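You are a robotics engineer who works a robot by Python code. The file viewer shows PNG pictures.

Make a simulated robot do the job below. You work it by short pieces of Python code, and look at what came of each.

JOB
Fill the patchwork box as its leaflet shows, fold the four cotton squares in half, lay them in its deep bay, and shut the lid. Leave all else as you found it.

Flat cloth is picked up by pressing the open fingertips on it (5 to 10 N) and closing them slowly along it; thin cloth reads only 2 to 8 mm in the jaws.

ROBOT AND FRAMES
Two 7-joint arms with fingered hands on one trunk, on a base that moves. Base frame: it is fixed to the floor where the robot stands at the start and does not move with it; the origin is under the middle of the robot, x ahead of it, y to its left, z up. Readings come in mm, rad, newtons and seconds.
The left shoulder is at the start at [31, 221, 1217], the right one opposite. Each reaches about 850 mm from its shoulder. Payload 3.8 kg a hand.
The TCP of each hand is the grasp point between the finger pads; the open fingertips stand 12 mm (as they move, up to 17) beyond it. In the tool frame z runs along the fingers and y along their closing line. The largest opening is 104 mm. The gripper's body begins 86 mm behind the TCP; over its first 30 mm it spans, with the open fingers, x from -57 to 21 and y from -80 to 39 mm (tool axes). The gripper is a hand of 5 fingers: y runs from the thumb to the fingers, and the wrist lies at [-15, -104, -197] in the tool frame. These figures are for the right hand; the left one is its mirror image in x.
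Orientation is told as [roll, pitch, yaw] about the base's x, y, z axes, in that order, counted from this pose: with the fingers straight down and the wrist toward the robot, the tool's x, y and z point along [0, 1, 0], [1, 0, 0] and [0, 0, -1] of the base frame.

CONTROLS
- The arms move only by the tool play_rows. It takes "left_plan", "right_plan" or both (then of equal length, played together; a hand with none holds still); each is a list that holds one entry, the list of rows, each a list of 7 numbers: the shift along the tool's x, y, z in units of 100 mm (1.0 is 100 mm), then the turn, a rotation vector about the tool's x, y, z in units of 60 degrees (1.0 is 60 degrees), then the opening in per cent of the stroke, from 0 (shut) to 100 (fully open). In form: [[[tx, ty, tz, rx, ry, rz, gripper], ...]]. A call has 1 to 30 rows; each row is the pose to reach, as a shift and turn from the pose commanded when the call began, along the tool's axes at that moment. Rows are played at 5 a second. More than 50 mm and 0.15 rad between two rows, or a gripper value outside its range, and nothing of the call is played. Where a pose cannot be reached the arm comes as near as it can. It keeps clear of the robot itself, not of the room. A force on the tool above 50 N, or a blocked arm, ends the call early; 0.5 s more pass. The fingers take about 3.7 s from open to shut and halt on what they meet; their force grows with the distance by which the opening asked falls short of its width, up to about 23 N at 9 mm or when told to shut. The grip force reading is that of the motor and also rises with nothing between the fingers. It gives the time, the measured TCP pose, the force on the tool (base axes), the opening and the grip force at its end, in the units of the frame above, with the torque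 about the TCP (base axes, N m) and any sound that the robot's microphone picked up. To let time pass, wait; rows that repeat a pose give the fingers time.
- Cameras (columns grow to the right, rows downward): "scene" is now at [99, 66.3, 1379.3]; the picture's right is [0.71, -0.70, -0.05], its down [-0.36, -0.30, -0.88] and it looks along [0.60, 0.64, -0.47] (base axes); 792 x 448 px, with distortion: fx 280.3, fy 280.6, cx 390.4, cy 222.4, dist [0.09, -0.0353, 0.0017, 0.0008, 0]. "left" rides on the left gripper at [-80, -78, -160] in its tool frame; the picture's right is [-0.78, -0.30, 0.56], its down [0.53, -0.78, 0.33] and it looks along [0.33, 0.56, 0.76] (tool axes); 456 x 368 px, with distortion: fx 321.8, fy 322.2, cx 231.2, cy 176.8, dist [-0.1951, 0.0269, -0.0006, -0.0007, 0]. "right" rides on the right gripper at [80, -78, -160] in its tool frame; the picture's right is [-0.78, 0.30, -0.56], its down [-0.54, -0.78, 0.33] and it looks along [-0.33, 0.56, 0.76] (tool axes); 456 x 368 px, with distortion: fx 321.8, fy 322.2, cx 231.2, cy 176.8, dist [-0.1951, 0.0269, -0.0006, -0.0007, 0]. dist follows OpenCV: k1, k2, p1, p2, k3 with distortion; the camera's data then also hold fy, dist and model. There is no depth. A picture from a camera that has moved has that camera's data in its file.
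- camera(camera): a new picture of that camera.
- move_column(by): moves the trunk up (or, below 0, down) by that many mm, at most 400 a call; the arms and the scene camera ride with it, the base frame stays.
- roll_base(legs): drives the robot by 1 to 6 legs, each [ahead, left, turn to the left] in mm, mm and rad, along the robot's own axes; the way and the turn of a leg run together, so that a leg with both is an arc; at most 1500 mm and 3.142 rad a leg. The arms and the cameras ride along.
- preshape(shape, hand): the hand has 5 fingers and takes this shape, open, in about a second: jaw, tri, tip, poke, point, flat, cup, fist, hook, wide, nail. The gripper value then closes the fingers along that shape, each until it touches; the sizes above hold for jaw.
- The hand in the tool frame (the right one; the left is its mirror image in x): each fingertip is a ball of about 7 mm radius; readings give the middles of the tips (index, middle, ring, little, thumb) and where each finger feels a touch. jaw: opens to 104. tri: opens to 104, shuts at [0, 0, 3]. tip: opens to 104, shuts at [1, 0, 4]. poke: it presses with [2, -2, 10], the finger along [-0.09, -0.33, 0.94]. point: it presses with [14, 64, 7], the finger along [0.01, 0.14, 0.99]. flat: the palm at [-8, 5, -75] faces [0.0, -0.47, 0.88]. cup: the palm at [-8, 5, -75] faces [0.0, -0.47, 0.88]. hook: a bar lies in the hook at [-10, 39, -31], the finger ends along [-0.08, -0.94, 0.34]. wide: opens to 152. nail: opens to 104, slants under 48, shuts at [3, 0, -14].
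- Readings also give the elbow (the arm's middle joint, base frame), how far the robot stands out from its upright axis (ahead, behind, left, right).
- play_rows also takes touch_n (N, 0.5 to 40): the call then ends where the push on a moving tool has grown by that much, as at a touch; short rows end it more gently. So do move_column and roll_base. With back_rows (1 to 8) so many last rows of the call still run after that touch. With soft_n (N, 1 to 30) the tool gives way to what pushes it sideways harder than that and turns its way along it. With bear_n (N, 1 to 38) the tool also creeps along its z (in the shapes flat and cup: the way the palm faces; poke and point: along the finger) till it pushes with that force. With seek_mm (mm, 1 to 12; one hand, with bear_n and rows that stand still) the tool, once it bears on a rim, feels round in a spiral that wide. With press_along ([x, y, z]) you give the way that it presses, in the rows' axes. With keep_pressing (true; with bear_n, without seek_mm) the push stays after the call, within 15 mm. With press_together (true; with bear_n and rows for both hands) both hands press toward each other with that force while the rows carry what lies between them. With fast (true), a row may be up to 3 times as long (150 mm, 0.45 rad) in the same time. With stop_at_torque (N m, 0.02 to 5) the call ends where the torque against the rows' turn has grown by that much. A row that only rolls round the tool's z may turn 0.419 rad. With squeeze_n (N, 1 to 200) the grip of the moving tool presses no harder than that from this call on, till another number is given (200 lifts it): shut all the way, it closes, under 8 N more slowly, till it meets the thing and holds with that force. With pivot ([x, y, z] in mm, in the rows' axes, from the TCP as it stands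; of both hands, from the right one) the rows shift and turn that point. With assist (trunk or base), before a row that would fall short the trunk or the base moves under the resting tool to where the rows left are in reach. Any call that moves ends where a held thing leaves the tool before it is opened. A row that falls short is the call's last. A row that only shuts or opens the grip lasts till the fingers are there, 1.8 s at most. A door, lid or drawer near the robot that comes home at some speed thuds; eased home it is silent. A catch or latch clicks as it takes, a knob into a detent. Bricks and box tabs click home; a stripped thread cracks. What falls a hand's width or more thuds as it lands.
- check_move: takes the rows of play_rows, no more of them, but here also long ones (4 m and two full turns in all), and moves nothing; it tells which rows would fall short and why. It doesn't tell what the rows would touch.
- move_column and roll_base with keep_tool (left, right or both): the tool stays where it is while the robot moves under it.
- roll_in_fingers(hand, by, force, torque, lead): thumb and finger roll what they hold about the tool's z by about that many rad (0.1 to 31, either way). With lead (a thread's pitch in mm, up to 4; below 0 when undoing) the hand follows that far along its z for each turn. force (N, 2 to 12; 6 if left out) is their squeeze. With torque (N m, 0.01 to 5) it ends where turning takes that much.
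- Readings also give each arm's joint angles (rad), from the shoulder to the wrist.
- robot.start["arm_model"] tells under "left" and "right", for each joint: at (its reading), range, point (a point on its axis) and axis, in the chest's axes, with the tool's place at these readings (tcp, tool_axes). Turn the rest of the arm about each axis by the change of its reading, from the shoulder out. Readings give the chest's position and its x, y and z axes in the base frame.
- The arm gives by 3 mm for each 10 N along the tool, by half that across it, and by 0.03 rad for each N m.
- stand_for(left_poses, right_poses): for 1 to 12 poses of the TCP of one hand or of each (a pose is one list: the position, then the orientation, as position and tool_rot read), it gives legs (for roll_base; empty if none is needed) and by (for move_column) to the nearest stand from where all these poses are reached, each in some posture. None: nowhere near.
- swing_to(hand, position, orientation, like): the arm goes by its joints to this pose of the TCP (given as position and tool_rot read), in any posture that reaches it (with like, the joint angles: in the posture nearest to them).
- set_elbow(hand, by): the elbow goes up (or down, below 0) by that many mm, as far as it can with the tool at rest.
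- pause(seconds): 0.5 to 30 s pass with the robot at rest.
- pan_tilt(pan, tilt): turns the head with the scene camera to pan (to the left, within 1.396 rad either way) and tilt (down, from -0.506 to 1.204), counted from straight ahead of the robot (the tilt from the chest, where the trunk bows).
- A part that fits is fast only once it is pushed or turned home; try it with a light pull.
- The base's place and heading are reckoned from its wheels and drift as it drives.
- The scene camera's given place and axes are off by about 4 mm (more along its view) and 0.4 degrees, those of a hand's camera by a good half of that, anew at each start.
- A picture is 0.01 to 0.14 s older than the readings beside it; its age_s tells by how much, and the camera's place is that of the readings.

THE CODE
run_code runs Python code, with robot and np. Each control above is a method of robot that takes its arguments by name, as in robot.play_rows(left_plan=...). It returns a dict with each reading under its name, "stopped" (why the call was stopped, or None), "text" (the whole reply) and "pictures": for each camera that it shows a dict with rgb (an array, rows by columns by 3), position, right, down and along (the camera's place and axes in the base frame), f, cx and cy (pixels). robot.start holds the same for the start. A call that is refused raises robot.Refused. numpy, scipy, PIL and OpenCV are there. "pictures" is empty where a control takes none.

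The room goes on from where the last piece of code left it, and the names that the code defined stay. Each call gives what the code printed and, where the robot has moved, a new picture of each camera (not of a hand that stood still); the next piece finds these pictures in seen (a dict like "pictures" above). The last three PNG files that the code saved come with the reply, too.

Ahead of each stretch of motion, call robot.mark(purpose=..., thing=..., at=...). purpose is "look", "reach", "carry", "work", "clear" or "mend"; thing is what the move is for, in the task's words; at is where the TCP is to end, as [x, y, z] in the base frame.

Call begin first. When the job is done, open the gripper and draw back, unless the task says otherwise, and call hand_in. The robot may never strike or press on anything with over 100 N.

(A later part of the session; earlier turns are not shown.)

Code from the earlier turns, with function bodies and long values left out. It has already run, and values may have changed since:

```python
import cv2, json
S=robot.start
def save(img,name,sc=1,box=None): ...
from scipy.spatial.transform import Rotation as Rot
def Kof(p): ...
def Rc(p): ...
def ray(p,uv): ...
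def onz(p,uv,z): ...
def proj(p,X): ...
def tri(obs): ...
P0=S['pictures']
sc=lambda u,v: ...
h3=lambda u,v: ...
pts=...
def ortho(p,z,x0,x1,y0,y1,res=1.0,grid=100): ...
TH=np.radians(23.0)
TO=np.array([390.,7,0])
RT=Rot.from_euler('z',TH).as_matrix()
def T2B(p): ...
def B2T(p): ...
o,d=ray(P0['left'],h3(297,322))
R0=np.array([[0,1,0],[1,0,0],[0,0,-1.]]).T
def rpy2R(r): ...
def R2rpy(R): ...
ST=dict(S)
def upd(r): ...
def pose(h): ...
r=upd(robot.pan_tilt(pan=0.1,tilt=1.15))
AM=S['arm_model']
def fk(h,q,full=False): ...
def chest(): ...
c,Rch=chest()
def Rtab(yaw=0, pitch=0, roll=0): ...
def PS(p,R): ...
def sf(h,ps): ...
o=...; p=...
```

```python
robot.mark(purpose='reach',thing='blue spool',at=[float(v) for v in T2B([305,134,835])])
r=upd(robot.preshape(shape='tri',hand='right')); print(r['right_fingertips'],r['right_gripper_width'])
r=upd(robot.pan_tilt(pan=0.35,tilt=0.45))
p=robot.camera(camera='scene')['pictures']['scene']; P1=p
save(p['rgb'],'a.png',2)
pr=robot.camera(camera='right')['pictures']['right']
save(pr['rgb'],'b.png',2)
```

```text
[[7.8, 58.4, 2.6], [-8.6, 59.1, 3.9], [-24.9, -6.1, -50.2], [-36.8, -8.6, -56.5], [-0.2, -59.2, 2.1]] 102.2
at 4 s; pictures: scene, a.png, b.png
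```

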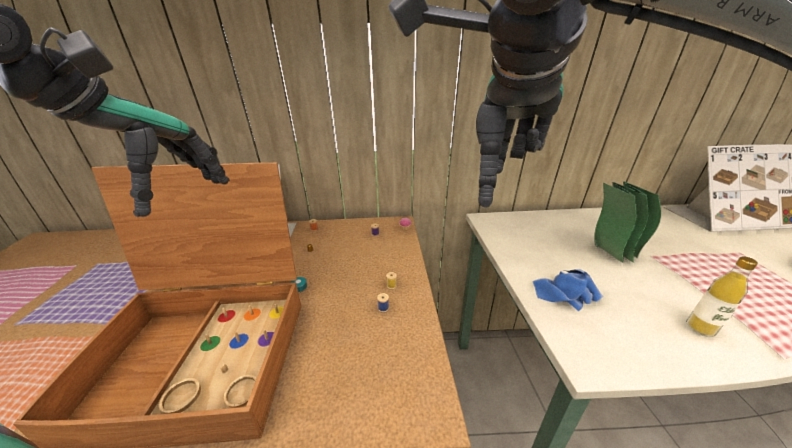

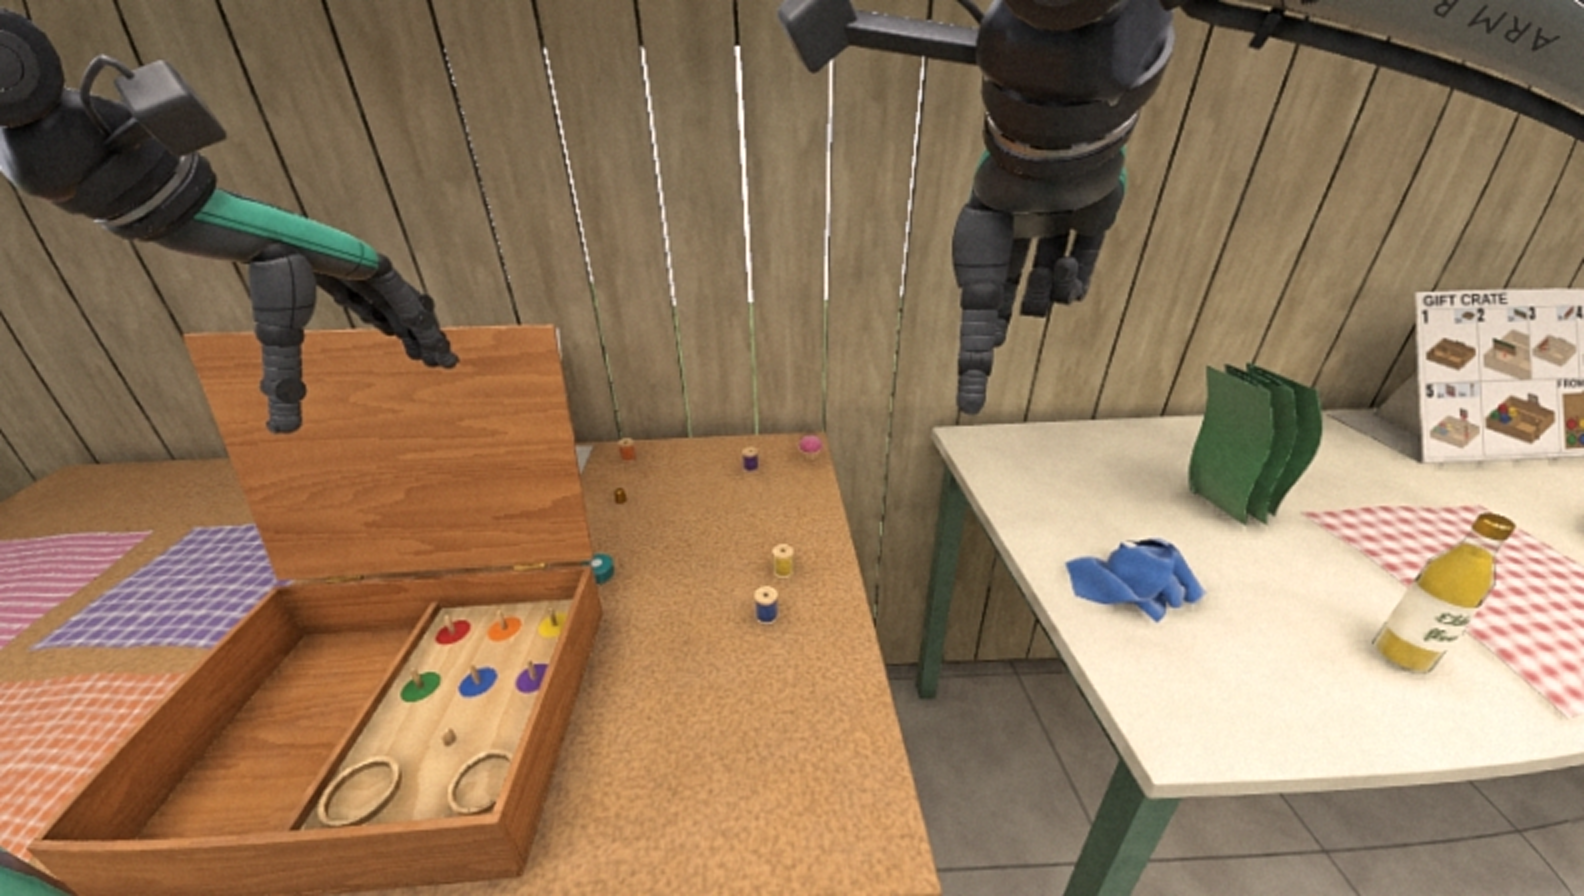

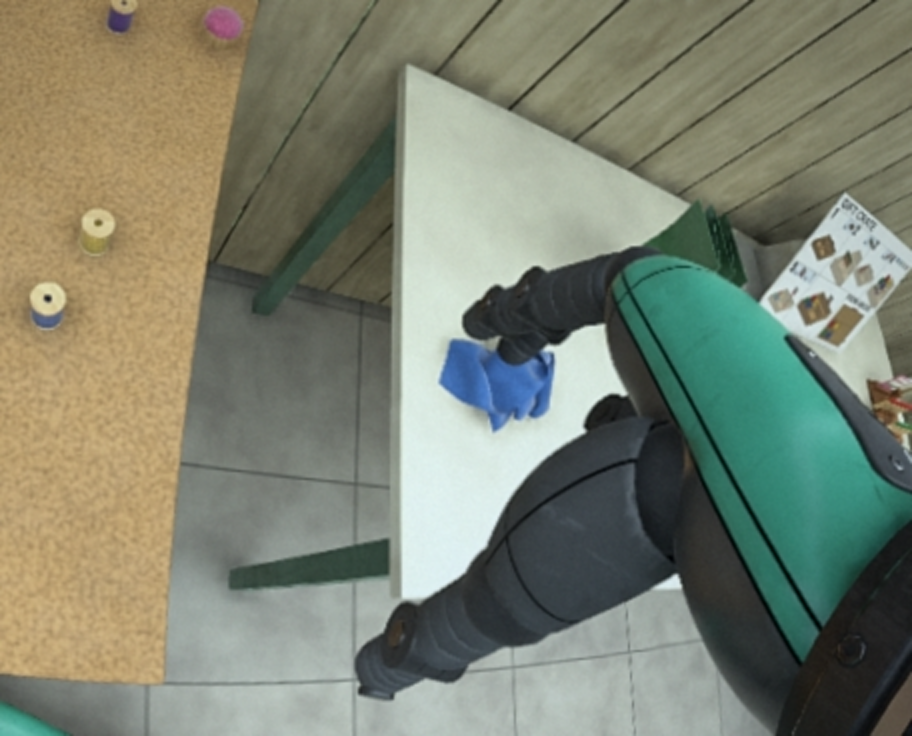

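```python
def base_T():
    x,y,th=ST['robot x, y, heading']; return B2T([x,y,0])[:2],round(np.degrees(th-TH),1)
def tabrpy(R): return np.degrees(Rot.from_matrix(RT.T@R@R0.T).as_euler('xyz'))[::-1]
def show(hs=('right',)):
    print('stopped:',ST['stopped'],'| t',ST['clock'],'| base',base_T(),'| chest',B2T(ST['chest position']),'| travel',ST['trunk travel left (down, up)'])
    for h in hs:
        p,R=pose(h)
        print(h,B2T(p),'ypr',tabrpy(R),'w',ST[h+'_gripper_width'],'gf',ST[h+'_finger_force'],'F',RT.T@np.array(ST[h+'_wrist_force']),'elbow',B2T(ST[h+'_elbow']),'q',ST[h+'_joint angles'])
robot.mark(purpose='reach',thing='blue spool',at=[float(v) for v in T2B([305,134,835])])
r=upd(robot.roll_base(legs=[[85,135,1.047]])); show(('left','right')); print(r['text'])
```

```text
stopped: None | t 7.3 | base (array([-298. ,  281.4]), np.float64(36.6)) | chest [-302.6  276.2 1219.8] | travel [-291.0, 165.0]
left [-248.2  871.9 1207.9] ypr [36.1  0.2  0.1] w 103.6 gf 0.1 F [-0.1  0.1  0. ] elbow [-543.6  728.4 1164.1] q [0.257, 1.312, 0.604, 1.951, 1.401, -1.777, 0.225]
right [  80.3  601.9 1235. ] ypr [36.4  0.6 -0. ] w 102.2 gf 0.1 F [-0.  -0.1 -0.1] elbow [ 109.7  235.8 1323. ] q [1.997, 0.288, -1.349, 1.557, -1.845, 1.702, -1.923]
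clock: 7.3
left_position: [-179.1, 712.6, 1207.9]
left_tool_rot: [0.002, 0.004, 1.032]
left_wrist_force: [-0.1, 0.1, 0.0]
left_wrist_torque: [-0.01, -0.01, 0.0]
left_gripper_width: 103.6
left_finger_force: 0.1
left_shape: jaw
left_fingertips: [[-6.4, 58.2, 2.7], [10.7, 58.9, 4.1], [28.8, 60.2, 0.1], [43.2, 57.2, -18.5], [0.2, -58.7, 1.9]]
left_joint angles: [0.257, 1.312, 0.604, 1.951, 1.401, -1.777, 0.225]
left_elbow: [-395.0, 465.1, 1164.1]
right_position: [228.7, 592.4, 1235.0]
right_tool_rot: [0.0, 0.01, 1.037]
right_wrist_force: [0.0, -0.1, -0.1]
right_wrist_torque: [0.02, 0.01, 0.01]
right_gripper_width: 102.2
right_finger_force: 0.1
right_shape: tri
right_fingertips: [[7.8, 58.4, 2.6], [-8.6, 59.1, 3.9], [-24.6, -7.1, -55.1], [-37.3, -8.1, -61.0], [0.2, -59.1, 1.8]]
right_joint angles: [1.997, 0.288, -1.349, 1.557, -1.845, 1.702, -1.923]
right_elbow: [398.9, 266.9, 1323.0]
trunk travel left (down, up): [-291.0, 165.0]
robot x, y, heading: [5.7, 149.6, 1.041]
stands out: [570.0, 360.0, 570.0, 340.0]
chest position: [3.5, 143.0, 1219.8]
chest axes: [[0.508, 0.8583, -0.0732], [-0.8606, 0.5093, -0.0006], [0.0368, 0.0633, 0.9973]]
head pan, tilt: [0.353, 0.449]
at 7 s; pictures: scene, right, left
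```

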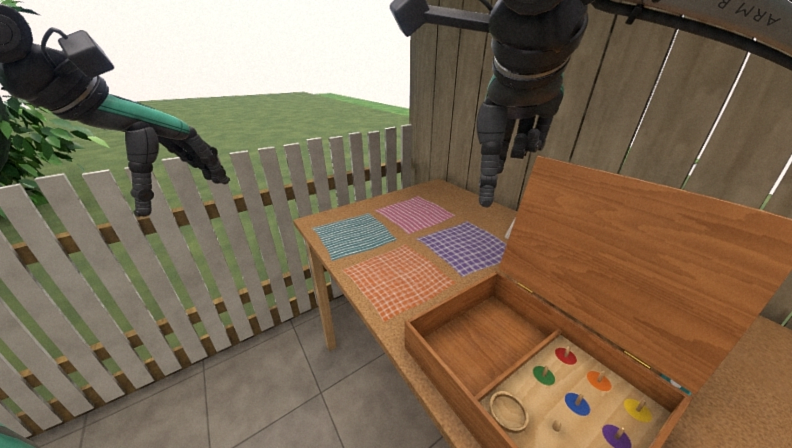

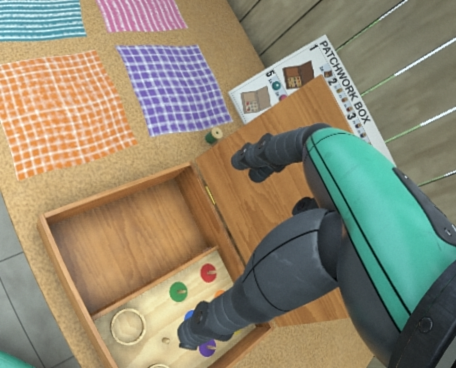

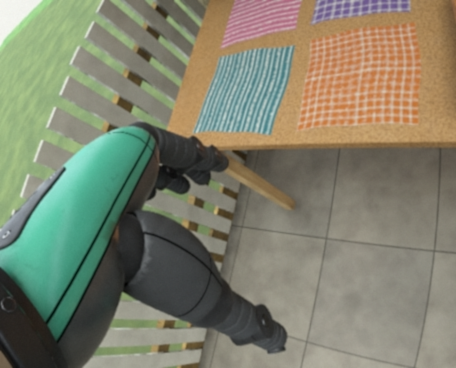

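```python
P2=dict(seen)
save(P2['right']['rgb'],'a.png',6,(190,20,410,190))
print(B2T(P2['right']['position']))
print('green',B2T(onz(P2['right'],(216,133),843)))
def orthoT(p,z,a0,a1,b0,b1,res=1.0,grid=100):
    q=dict(p); q['position']=B2T(p['position'])
    for k in ('right','down','along'): q[k]=RT.T@np.array(p[k])
    return ortho(q,z,a0,a1,b0,b1,res,grid)
save(orthoT(P2['right'],808,-100,900,200,1550,1.0),'b.png')
save(orthoT(P2['scene'],808,-100,900,200,1550,1.0),'c.png')
```

```text
[ -28.8  622.  1396.2]
green [449.8 769.2 843. ]
at 7 s; pictures: a.png, b.png, c.png
```

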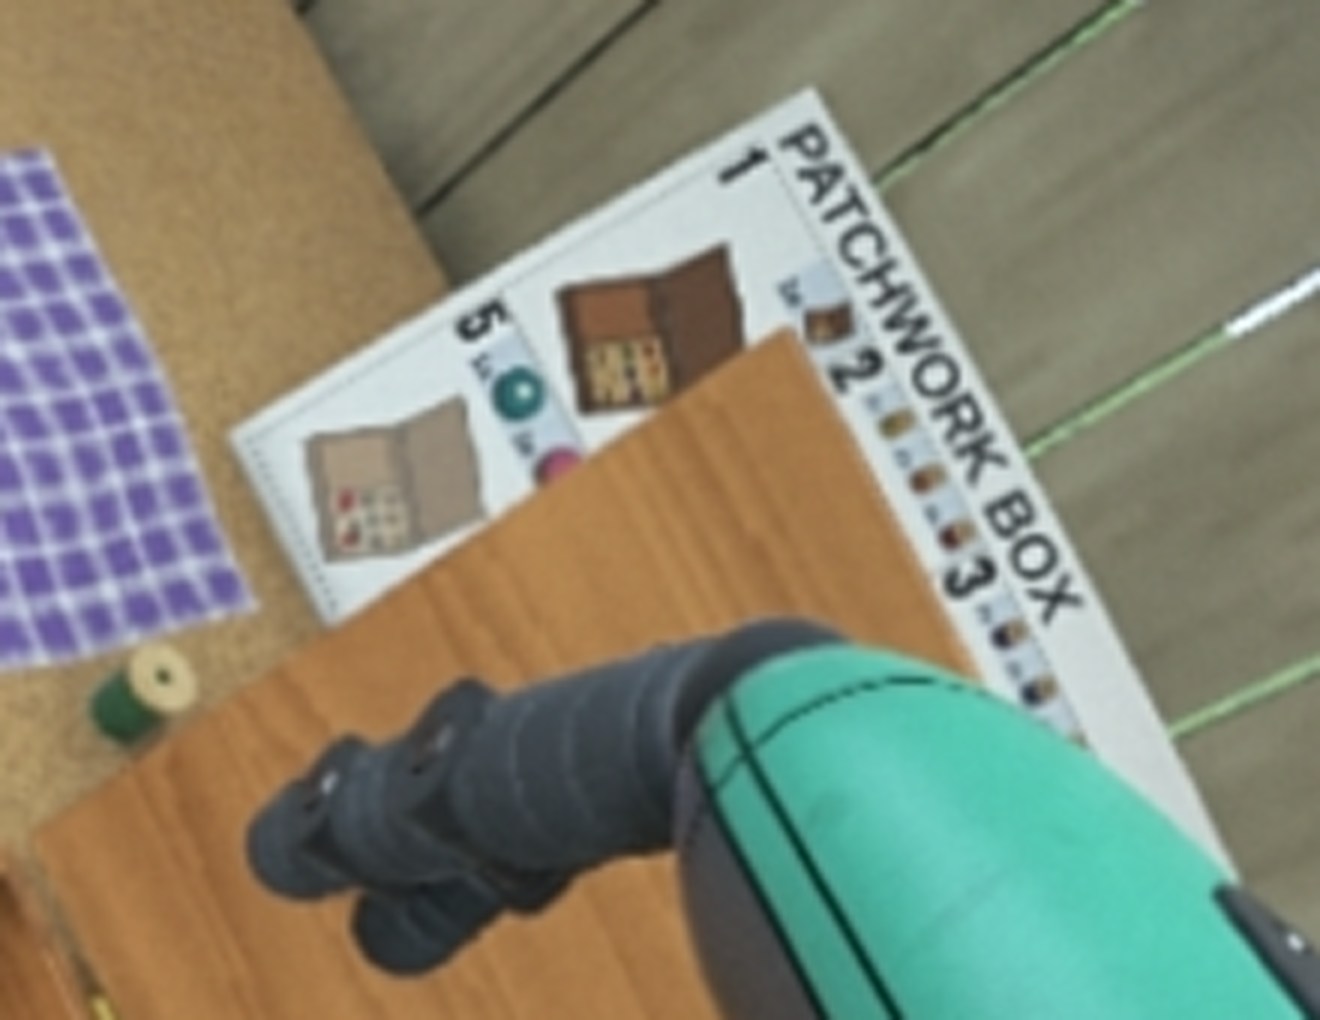

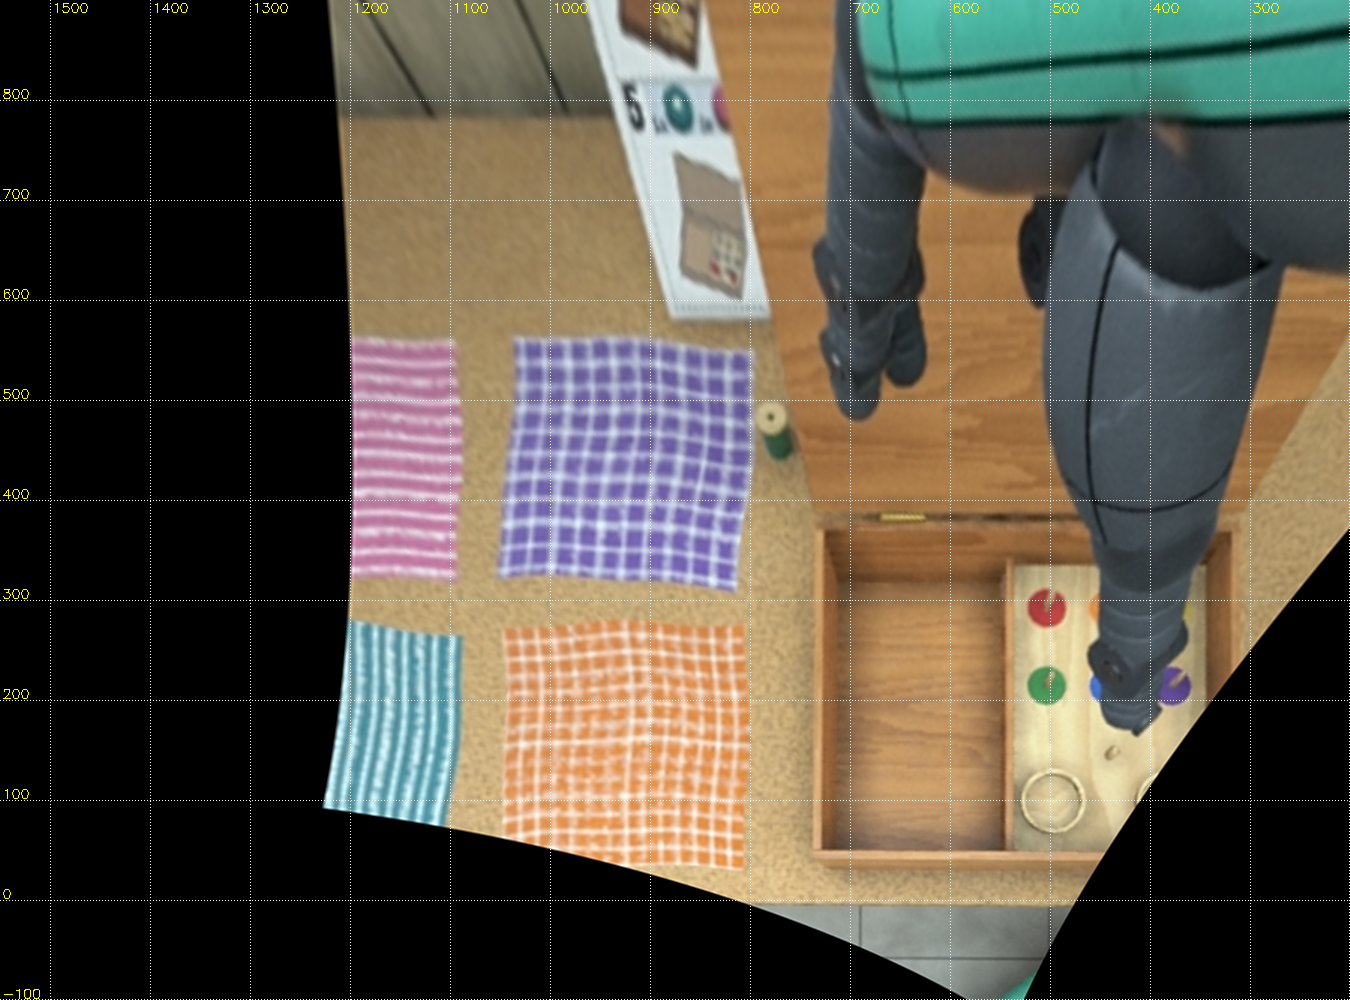

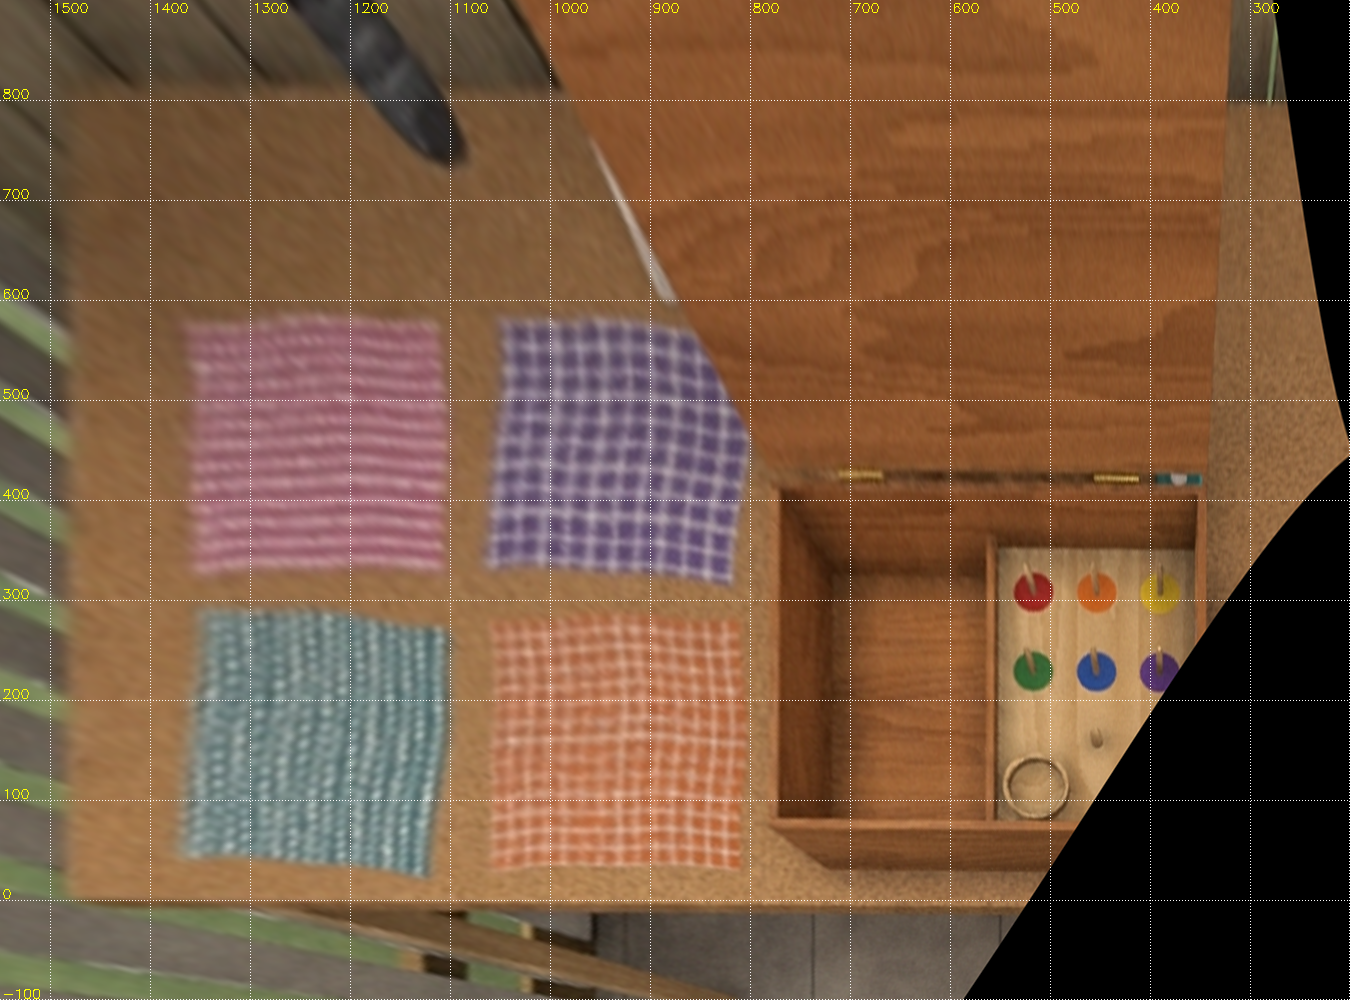

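```python
def rayT(p,uv):
    o,d=ray(p,uv); return B2T(o),RT.T@d
o,d=rayT(P2['right'],(190+812/6,20+87/6)); TL=o+d*(880-o[1])/d[1]; print('TL',TL)
o,d=rayT(P0['left'],h3(297,322)); TR=o+d*(TL[2]-o[2])/d[2]; print('TR',TR)
CAM={'right':(np.array([80,-78,-160.]),None),'left':(np.array([-80,-78,-160.]),None)}
for h in CAM:
    p=P0[h]; tp=np.array(S[h+'_position']);R=rpy2R(S[h+'_tool_rot'])
    CAM[h]=(R.T@(p['position']-tp),R.T@Rc(p)); print(CAM[h][0])
def vcam(h,pT,R):
    q=dict(P0[h]); q['position']=T2B(pT)+R@CAM[h][0]; M=R@CAM[h][1]
    q['right'],q['down'],q['along']=M.T; return q
hm=np.zeros((368,456),np.uint8)
cv2.fillPoly(hm,[np.array([(228,160),(255,135),(315,120),(350,125),(456,235),(456,368),(390,368),(340,290),(260,322),(190,352),(175,335),(240,275),(262,225),(250,185)])],1)
hd=cv2.distanceTransform(1-hm,cv2.DIST_L2,3)
from scipy.optimize import least_squares
def ik(h,pB,R,q0,ch=None,w=0.02):
    c,Rch=ch if ch is not None else chest()
    pt=Rch.T@(pB-c); Rt=Rch.T@R; rg=np.array(AM[h]['range']); q=np.clip(np.array(q0,float),rg[:,0],rg[:,1])
    for it in range(150):
        t,Rq,P,A=fk(h,q,True)
        e=np.r_[(pt-t)/300,Rot.from_matrix(Rt@Rq.T).as_rotvec()]
        if np.abs(e).max()<5e-4: break
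        J=np.vstack([np.cross(A,t-P).T/300,A.T])
        free=np.ones(7)
        for k in range(3):
            Jf=J*free; dq=Jf.T@np.linalg.solve(Jf@Jf.T+1e-3*np.eye(6),e)
            bad=((q<=rg[:,0]+.031)&(dq<0))|((q>=rg[:,1]-.031)&(dq>0))
            if not bad.any(): break
            free[bad]=0
        dq*=min(1,0.2/max(1e-9,np.abs(dq).max())); q=np.clip(q+dq,rg[:,0]+.03,rg[:,1]-.03)
    return q,np.linalg.norm(e[:3])*300,np.linalg.norm(e[3:]),B2T(Rch@P[3]+c),B2T(Rch@P[5]+c)
L=np.array([[585,880,808],[585,455,808],TL,TR]); G=np.array([(1-s)*((1-t)*L[0]+t*L[1])+s*((1-t)*L[2]+t*L[3]) for s in np.linspace(0,.9,4) for t in np.linspace(0,1,6)])
GB=np.array([T2B(g) for g in G])
res=[]
for a in range(300,561,40):
 for b in range(100,561,60):
  for z in (1100,1170,1250,1300):
   if b>260 and z<1240: continue
   for yw in range(0,91,15):
    for pt in (0,-15,-30):
      R=Rtab(yw,pt,0); q=vcam('right',[a,b,z],R); o=B2T(q['position'])
      wr=B2T(T2B([a,b,z])+R@np.array([-15,-104,-197])); 
      if np.linalg.norm(wr-np.array([-141,122,1217]))>580: continue
      uv=proj(q,GB)
      if (uv<3).any() or (uv[:,0]>452).any() or (uv[:,1]>364).any(): continue
      if hd[uv[:,1].astype(int),uv[:,0].astype(int)].min()<1: continue
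      ok=True
      for g in G:
        for t in np.linspace(0,1,40):
          x=o+(g-o)*t
          if 350<x[1]<730 and x[2]<1190 and x[0]<324+(x[2]-890)*.18+10: ok=False;break
        if not ok:break
      if ok: res.append((cv2.contourArea(cv2.convexHull(uv.astype('f4'))),a,b,z,yw,pt))
res.sort(reverse=True); print(res[:15]); print([r for r in res if r[2]<260][:8])
```

```text
TL [ 737.3  880.  1058.1]
TR [ 761.8  477.3 1058.1]
[  81.   -78.1 -160.6]
[ -80.2  -78.  -159.4]
[(29890.877553444654, 460, 460, 1250, 30, -15), (27760.624627071113, 420, 460, 1250, 30, -15), (26100.157057542627, 420, 400, 1250, 30, -15), (24919.9272236322, 460, 400, 1250, 45, -15), (24877.394922277745, 420, 460, 1300, 30, -15), (24342.39184228215, 460, 400, 1300, 45, -30), (23513.786504329502, 420, 400, 1300, 30, -15), (23429.7601627298, 420, 400, 1250, 45, -15), (23015.38839024119, 420, 460, 1300, 45, -15), (22487.21697340565, 460, 340, 1250, 45, -15), (21280.10249066494, 420, 340, 1250, 45, -15), (21226.76507960033, 420, 400, 1300, 45, -15), (20865.322070564027, 460, 340, 1250, 60, -30), (20412.218097729783, 460, 340, 1300, 45, -15), (20158.194806925654, 460, 280, 1250, 45, -15)]
[(18154.78144767508, 500, 220, 1100, 60, -30), (17184.00121047256, 500, 220, 1170, 60, -30), (17155.569636435885, 460, 160, 1170, 45, -30), (16606.35274413519, 460, 220, 1170, 60, -30), (16573.28800081512, 460, 220, 1300, 45, -15), (15949.763577693098, 420, 220, 1300, 45, -15), (15431.12673201348, 460, 220, 1250, 60, -30), (15096.46785566282, 500, 160, 1100, 60, -30)]
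at 7 s; pictures: none, as the robot has not moved
```

```python
from scipy.interpolate import PchipInterpolator
from scipy.spatial.transform import Slerp
GR={'left':100.,'right':100.}
def dense(h,wps,start=None):
    p0,Rs=start if start is not None else pose(h)
    Ps=[p0];Rs_=[Rs];Gs=[GR[h]]
    for w in wps:
        Ps.append(T2B(w[0]) if w[0] is not None else Ps[-1]); Rs_.append(w[1] if len(w)>1 and w[1] is not None else Rs_[-1]); Gs.append(w[2] if len(w)>2 and w[2] is not None else Gs[-1])
    Ps=np.array(Ps); d=[max(np.linalg.norm(Ps[i+1]-Ps[i]),300*Rot.from_matrix(Rs_[i].T@Rs_[i+1]).magnitude(),1.) for i in range(len(Ps)-1)]
    s=np.r_[0,np.cumsum(d)]
    PT=np.array([B2T(p) for p in Ps])
    f=PchipInterpolator(s,PT); sl=Slerp(s,Rot.from_matrix(np.array(Rs_)))
    return s,f,sl,Gs,(p0,Rs)
def mkrows(h,wps,step=40,rstep=0.13,start=None,ease=True):
    s,f,sl,Gs,(p0,Rs)=dense(h,wps,start)
    ss=np.linspace(0,s[-1],600); P=f(ss); Rr=sl(ss)
    cost=np.maximum(np.linalg.norm(np.diff(P,axis=0),axis=1)/step,(Rr[:-1].inv()*Rr[1:]).magnitude()/rstep)+1e-9
    C=np.r_[0,np.cumsum(cost)]; tot=C[-1]
    n=max(1,int(np.ceil(tot-1e-6)))
    if ease and n>=3:
        n=int(np.ceil(tot+1)); w=np.ones(n); w[0]=.55; w[-1]=.45
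    else: w=np.ones(n)
    cs=np.cumsum(w)/w.sum()*tot
    sk=np.clip(np.interp(cs,C,ss),0,s[-1])
    return [(T2B(f(x)),sl(x).as_matrix(),float(np.interp(x,s,Gs))) for x in sk]
def torows(poses,p0,Rs):
    return [[float(v) for v in np.r_[Rs.T@(p-p0)/100,Rot.from_matrix(Rs.T@R).as_rotvec()/(np.pi/3),np.clip(g,0,100)]] for p,R,g in poses]
def chk(h,wps,**k):
    ps=mkrows(h,wps,**k); 
    if len(ps)>30: ps=[ps[int(i)] for i in np.linspace(0,len(ps)-1,30)]
    r=robot.check_move(**{h+'_plan':[torows(ps,*pose(h))]}); print(len(ps),r['text'])
def sim(h,wps,ch=None,q=None,start=None,every=3):
    ps=mkrows(h,wps,start=start); q=np.array(ST[h+'_joint angles']) if q is None else q
    for i,(p,R,g) in enumerate(ps):
        q,e,er,el,wr=ik(h,p,R,q,ch)
        if i%every==0 or i==len(ps)-1 or e>2: print(i,B2T(p),'err %.1f'%e,'elbow',el,'wrist',wr,np.round(q,2).tolist())
    return q
def play(h,ps,**kw):
    while ps:
        part,ps=ps[:30],ps[30:]
        r=upd(robot.play_rows(**{h+'_plan':[torows(part,*pose(h))]},**kw)); GR[h]=part[-1][2]
        if r['stopped']: print('STOPPED',r['stopped']); break
    return r
def go(h,wps,step=40,rstep=0.13,hold=0,ease=True,**kw):
    ps=mkrows(h,wps,step,rstep,ease=ease); ps+= [ps[-1]]*hold
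    return play(h,ps,**kw)
def mark(pu,th,pT): robot.mark(purpose=pu,thing=th,at=[round(float(v),1) for v in T2B(pT)])
def cam(c): return robot.camera(camera=c)['pictures'][c]
W=[([250,525,1268],Rtab(33,-8),75),([440,440,1268],Rtab(30,-15),55)]
sim('right',W); chk('right',W)
```

```text
0 [  99.5  593.1 1240.6] err 0.0 elbow [ 114.6  224.1 1322.5] wrist [  22.7  518.8 1437.1] [2.0, 0.33, -1.35, 1.56, -1.86, 1.69, -1.95]
3 [ 205.9  544.9 1264.9] err 0.0 elbow [ 134.1  164.6 1314.5] wrist [ 111.4  463.6 1450.6] [2.0, 0.55, -1.35, 1.55, -1.92, 1.6, -2.14]
6 [ 314.6  496.  1268. ] err 0.0 elbow [ 142.8  121.3 1297.7] wrist [ 205.2  410.1 1443.1] [1.96, 0.71, -1.35, 1.45, -1.98, 1.44, -2.35]
9 [ 423.6  447.3 1268. ] err 0.0 elbow [ 145.3  108.2 1286.9] wrist [ 301.4  358.7 1433. ] [1.92, 0.76, -1.35, 1.2, -2.0, 1.26, -2.59]
10 [ 440.  440. 1268.] err 0.0 elbow [ 145.6  109.5 1286.2] wrist [ 316.   351.1 1431.5] [1.92, 0.75, -1.34, 1.15, -1.99, 1.23, -2.64]
11 every row is in reach
right fingertips at the last pose, as now bent (base frame): [[651.0, 634.0, 1280.0], [666.0, 624.0, 1280.0], [631.0, 552.0, 1320.0], [639.0, 542.0, 1325.0], [589.0, 538.0, 1251.0]]
at 7 s; pictures: scene
```

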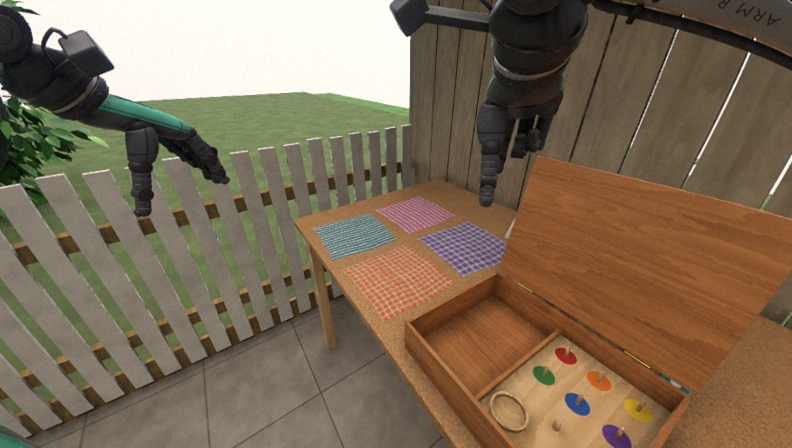

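```python
mark('look','leaflet',[440,440,1268])
r=go('right',W); show()
r=upd(robot.pan_tilt(pan=-0.5,tilt=0.6))
P3={c:cam(c) for c in ('right','scene')}
save(P3['right']['rgb'],'a.png',3)
```

```text
stopped: None | t 10.0 | base (array([-298. ,  281.3]), np.float64(36.6)) | chest [-302.5  275.8 1219.8] | travel [-291.0, 165.0]
right [ 439.7  439.  1267.6] ypr [ 30.1 -14.7   0.1] w 55.7 gf 0.0 F [ 0.2  0.1 -0.2] elbow [ 146.1  108.7 1286.2] q [1.915, 0.754, -1.339, 1.145, -1.986, 1.23, -2.642]
at 12 s; pictures: scene, right, a.png
```

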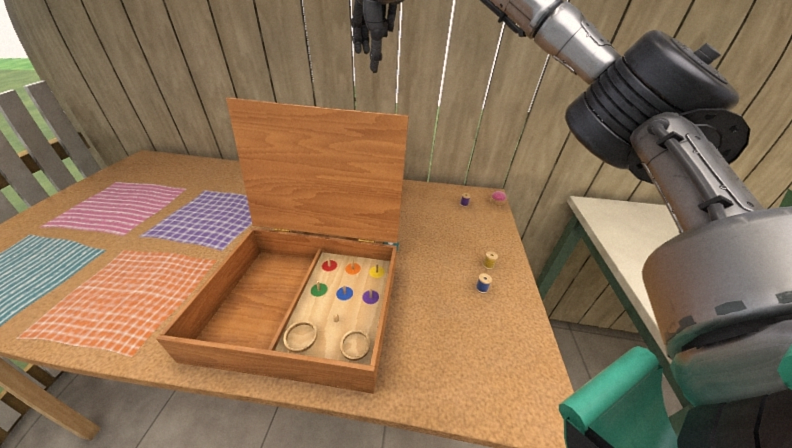

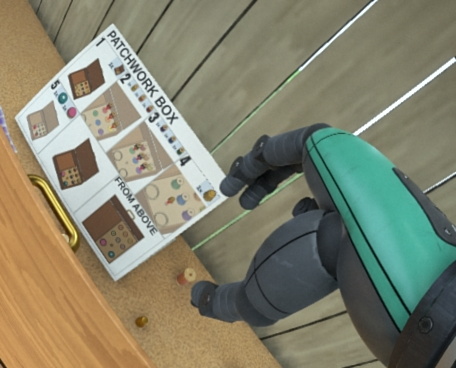

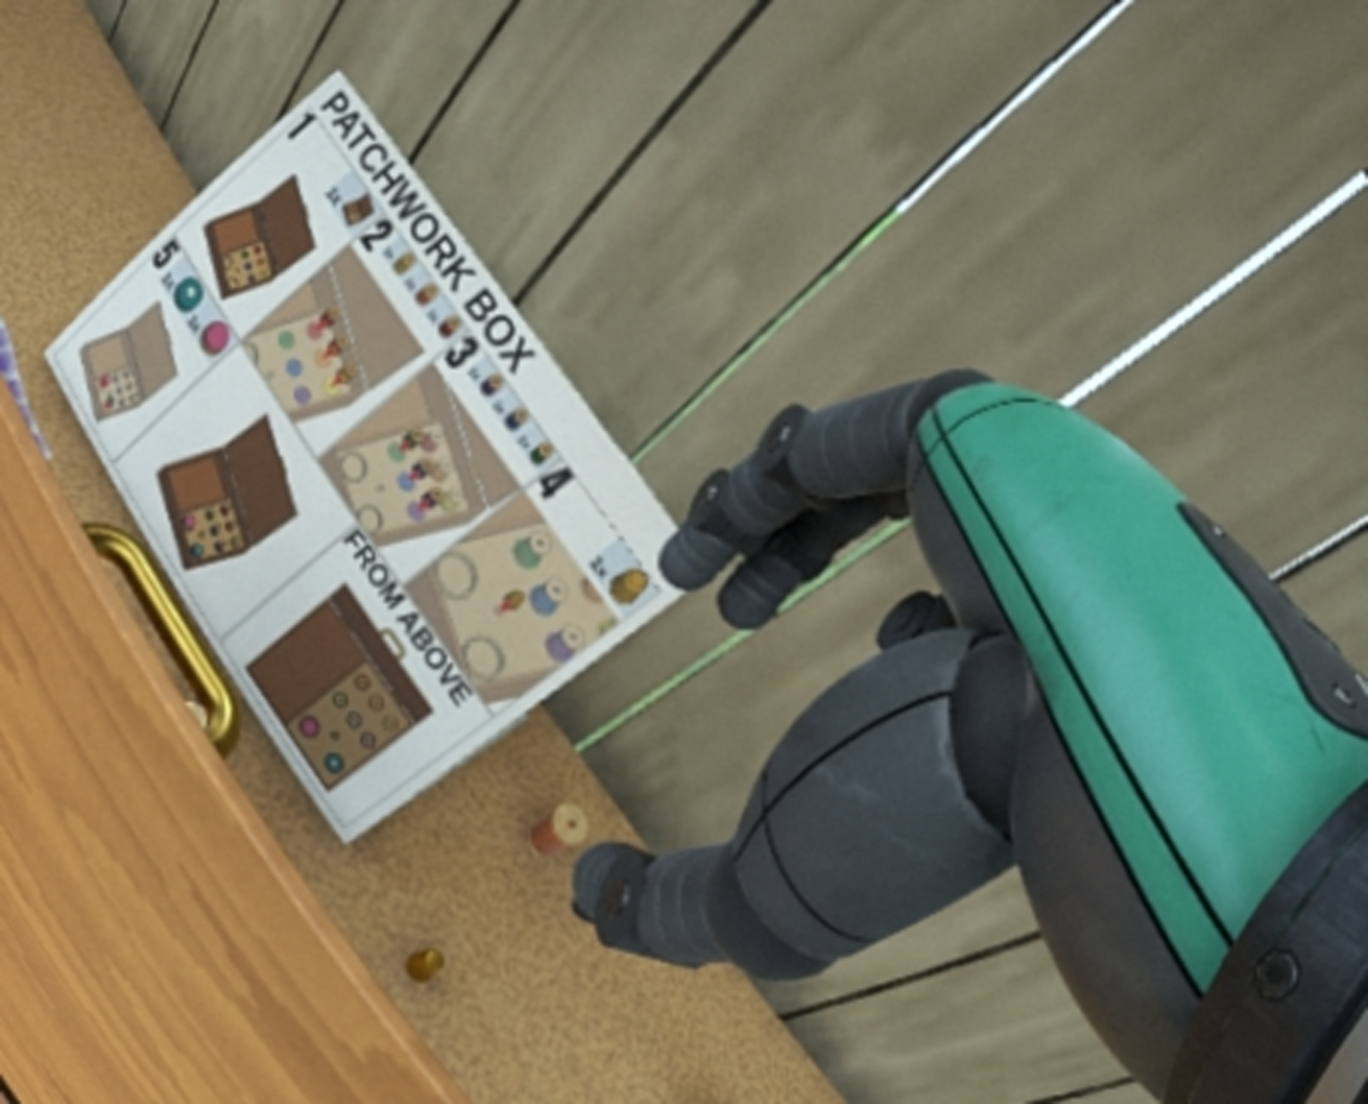

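```python
def avgcam(c,n=5):
    ps=[cam(c) for _ in range(n)]; p=dict(ps[0]); p['rgb']=np.mean([x['rgb'].astype('f4') for x in ps],0).round().astype('u1'); return p
pa=avgcam('right',6); P3['right']=pa
cor=[h3(338,70),h3(703,560),h3(346,841),h3(43,355)]
und=cv2.undistortPoints(np.array([cor],float),Kof(pa),np.array(pa['dist'],float))[0]
Wd,Hd=1500,1060
H=cv2.getPerspectiveTransform(np.float32([[0,0],[Wd,0],[Wd,Hd],[0,Hd]]),und.astype('f4'))
xx,yy=np.meshgrid(np.arange(Wd),np.arange(Hd)); n=cv2.perspectiveTransform(np.stack([xx,yy],-1).astype('f4'),H).reshape(-1,2)
r2=(n**2).sum(1,keepdims=True); nd=n*(1+pa['dist'][0]*r2+pa['dist'][1]*r2**2)
im=cv2.remap(pa['rgb'],(nd[:,0]*pa['f']+pa['cx']).reshape(Hd,Wd).astype('f4'),(nd[:,1]*pa['fy']+pa['cy']).reshape(Hd,Wd).astype('f4'),cv2.INTER_LANCZOS4)
save(im,'a.png')
for k,uv,z in [('red?',h3(193,717),843),('thimble',h3(424,965),815),('orange',h3(569,823),843),('leafBR',h3(346,841),808),('leafBL',h3(43,355),808)]:
    print(k,B2T(onz(pa,uv,z)))
save(pa['rgb'],'b.png',8,(10,160,110,290))
```

```text
Traceback (most recent call last):
  File "code13", line 8, in <module>
    H=cv2.getPerspectiveTransform(np.float32([[0,0],[Wd,0],[Wd,Hd],[0,Hd]]),und.astype('f4'))
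cv2.error: OpenCV(4.12.0) /io/opencv/modules/imgproc/src/imgwarp.cpp:3565: error: (-215:Assertion failed) src.checkVector(2, CV_32F) == 4 && dst.checkVector(2, CV_32F) == 4 in function 'getPerspectiveTransform'
at 12 s; pictures: none, as the robot has not moved
```

```python
und=cv2.undistortPoints(np.array(cor,float).reshape(-1,1,2),Kof(pa),np.array(pa['dist'],float)).reshape(-1,2)
H=cv2.getPerspectiveTransform(np.float32([[0,0],[Wd,0],[Wd,Hd],[0,Hd]]),und.astype('f4'))
xx,yy=np.meshgrid(np.arange(Wd),np.arange(Hd)); n=cv2.perspectiveTransform(np.stack([xx,yy],-1).astype('f4'),H).reshape(-1,2)
r2=(n**2).sum(1,keepdims=True); nd=n*(1+pa['dist'][0]*r2+pa['dist'][1]*r2**2)
im=cv2.remap(pa['rgb'],(nd[:,0]*pa['f']+pa['cx']).reshape(Hd,Wd).astype('f4'),(nd[:,1]*pa['fy']+pa['cy']).reshape(Hd,Wd).astype('f4'),cv2.INTER_LANCZOS4)
save(im,'a.png')
for k,uv,z in [('red?',h3(193,717),843),('thimble',h3(424,965),815),('orange',h3(569,823),843),('leafBR',h3(346,841),808),('leafBL',h3(43,355),808)]:
    print(k,B2T(onz(pa,uv,z)))
save(pa['rgb'],'b.png',8,(10,160,110,290))
```

```text
red? [541.9 584.4 843. ]
thimble [586.4 380.8 815. ]
orange [725.8 393.  843. ]
leafBR [597.1 473.7 808. ]
leafBL [595.1 885.7 808. ]
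at 12 s; pictures: a.png, b.png
```

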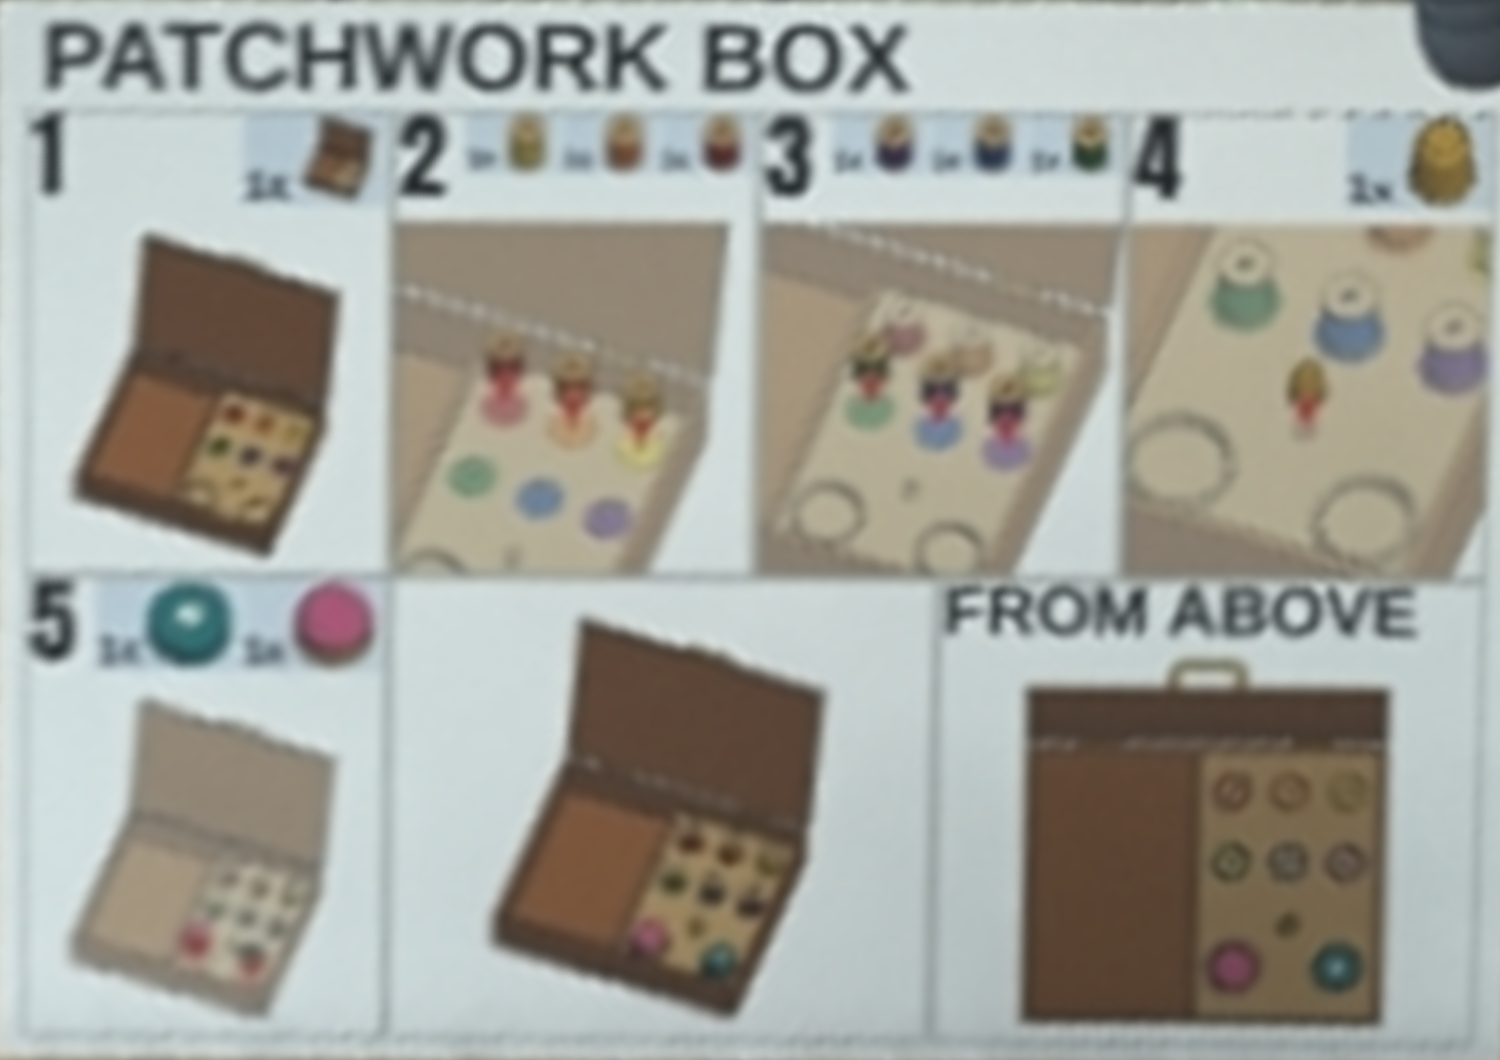

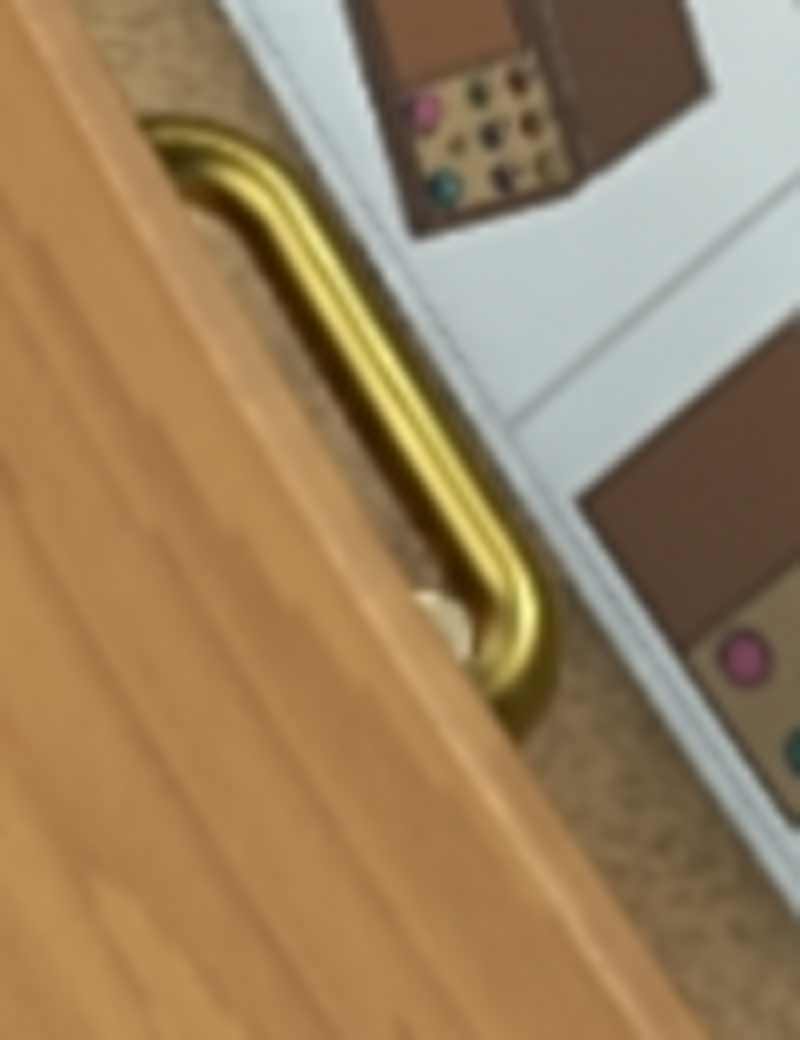

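```python
def camtool(h):
    q=dict(P0[h]); q['position']=CAM[h][0]; q['right'],q['down'],q['along']=CAM[h][1].T; return q
CT={h:camtool(h) for h in CAM}
def onx(q,uv,x):
    o,d=ray(q,uv); return o+d*(x-o[0])/d[0]
print(ST['right_fingertips']); print(proj(CT['right'],ST['right_fingertips'])*3+1)
for k,uv,x in [('tip',(690,555),8),('DIP',(712,470),8),('PIP',(792,404),8),('prox',(880,385),8),('MCP',(965,369),8),('thumbtip',(600,880),0),('thumb out1',(600,940),0),('thumb out2',(690,967),0),('thumb out3',(790,978),0),('thumb out4',(950,880),0)]:
    print(k,onx(CT['right'],h3(*uv),x))
P3['scene']=avgcam('scene',6)
save(P3['scene']['rgb'],'a.png',6,(270,215,520,400))
```

```text
[[8.3, 34.8, 4.1], [-9.3, 34.8, 3.9], [-24.3, -7.4, -55.6], [-36.1, -8.4, -62.6], [-0.4, -37.4, 2.7]]
[[ 686.2  560.1]
 [ 747.2  600.8]
 [ 963.2  754.7]
 [1040.1  783.3]
 [ 609.4  889.7]]
tip [ 8.  36.3  3.8]
DIP [ 8.  64.6  9.5]
PIP [  8.   69.8 -19.2]
prox [  8.   55.3 -51.3]
MCP [  8.   44.2 -74.8]
thumbtip [  0.  -35.4   7.1]
thumb out1 [ -0.  -47.4  -1.4]
thumb out2 [  0.  -51.5 -32.5]
thumb out3 [  0.  -52.6 -56.7]
thumb out4 [  0.  -40.5 -81.5]
at 12 s; pictures: a.png
```

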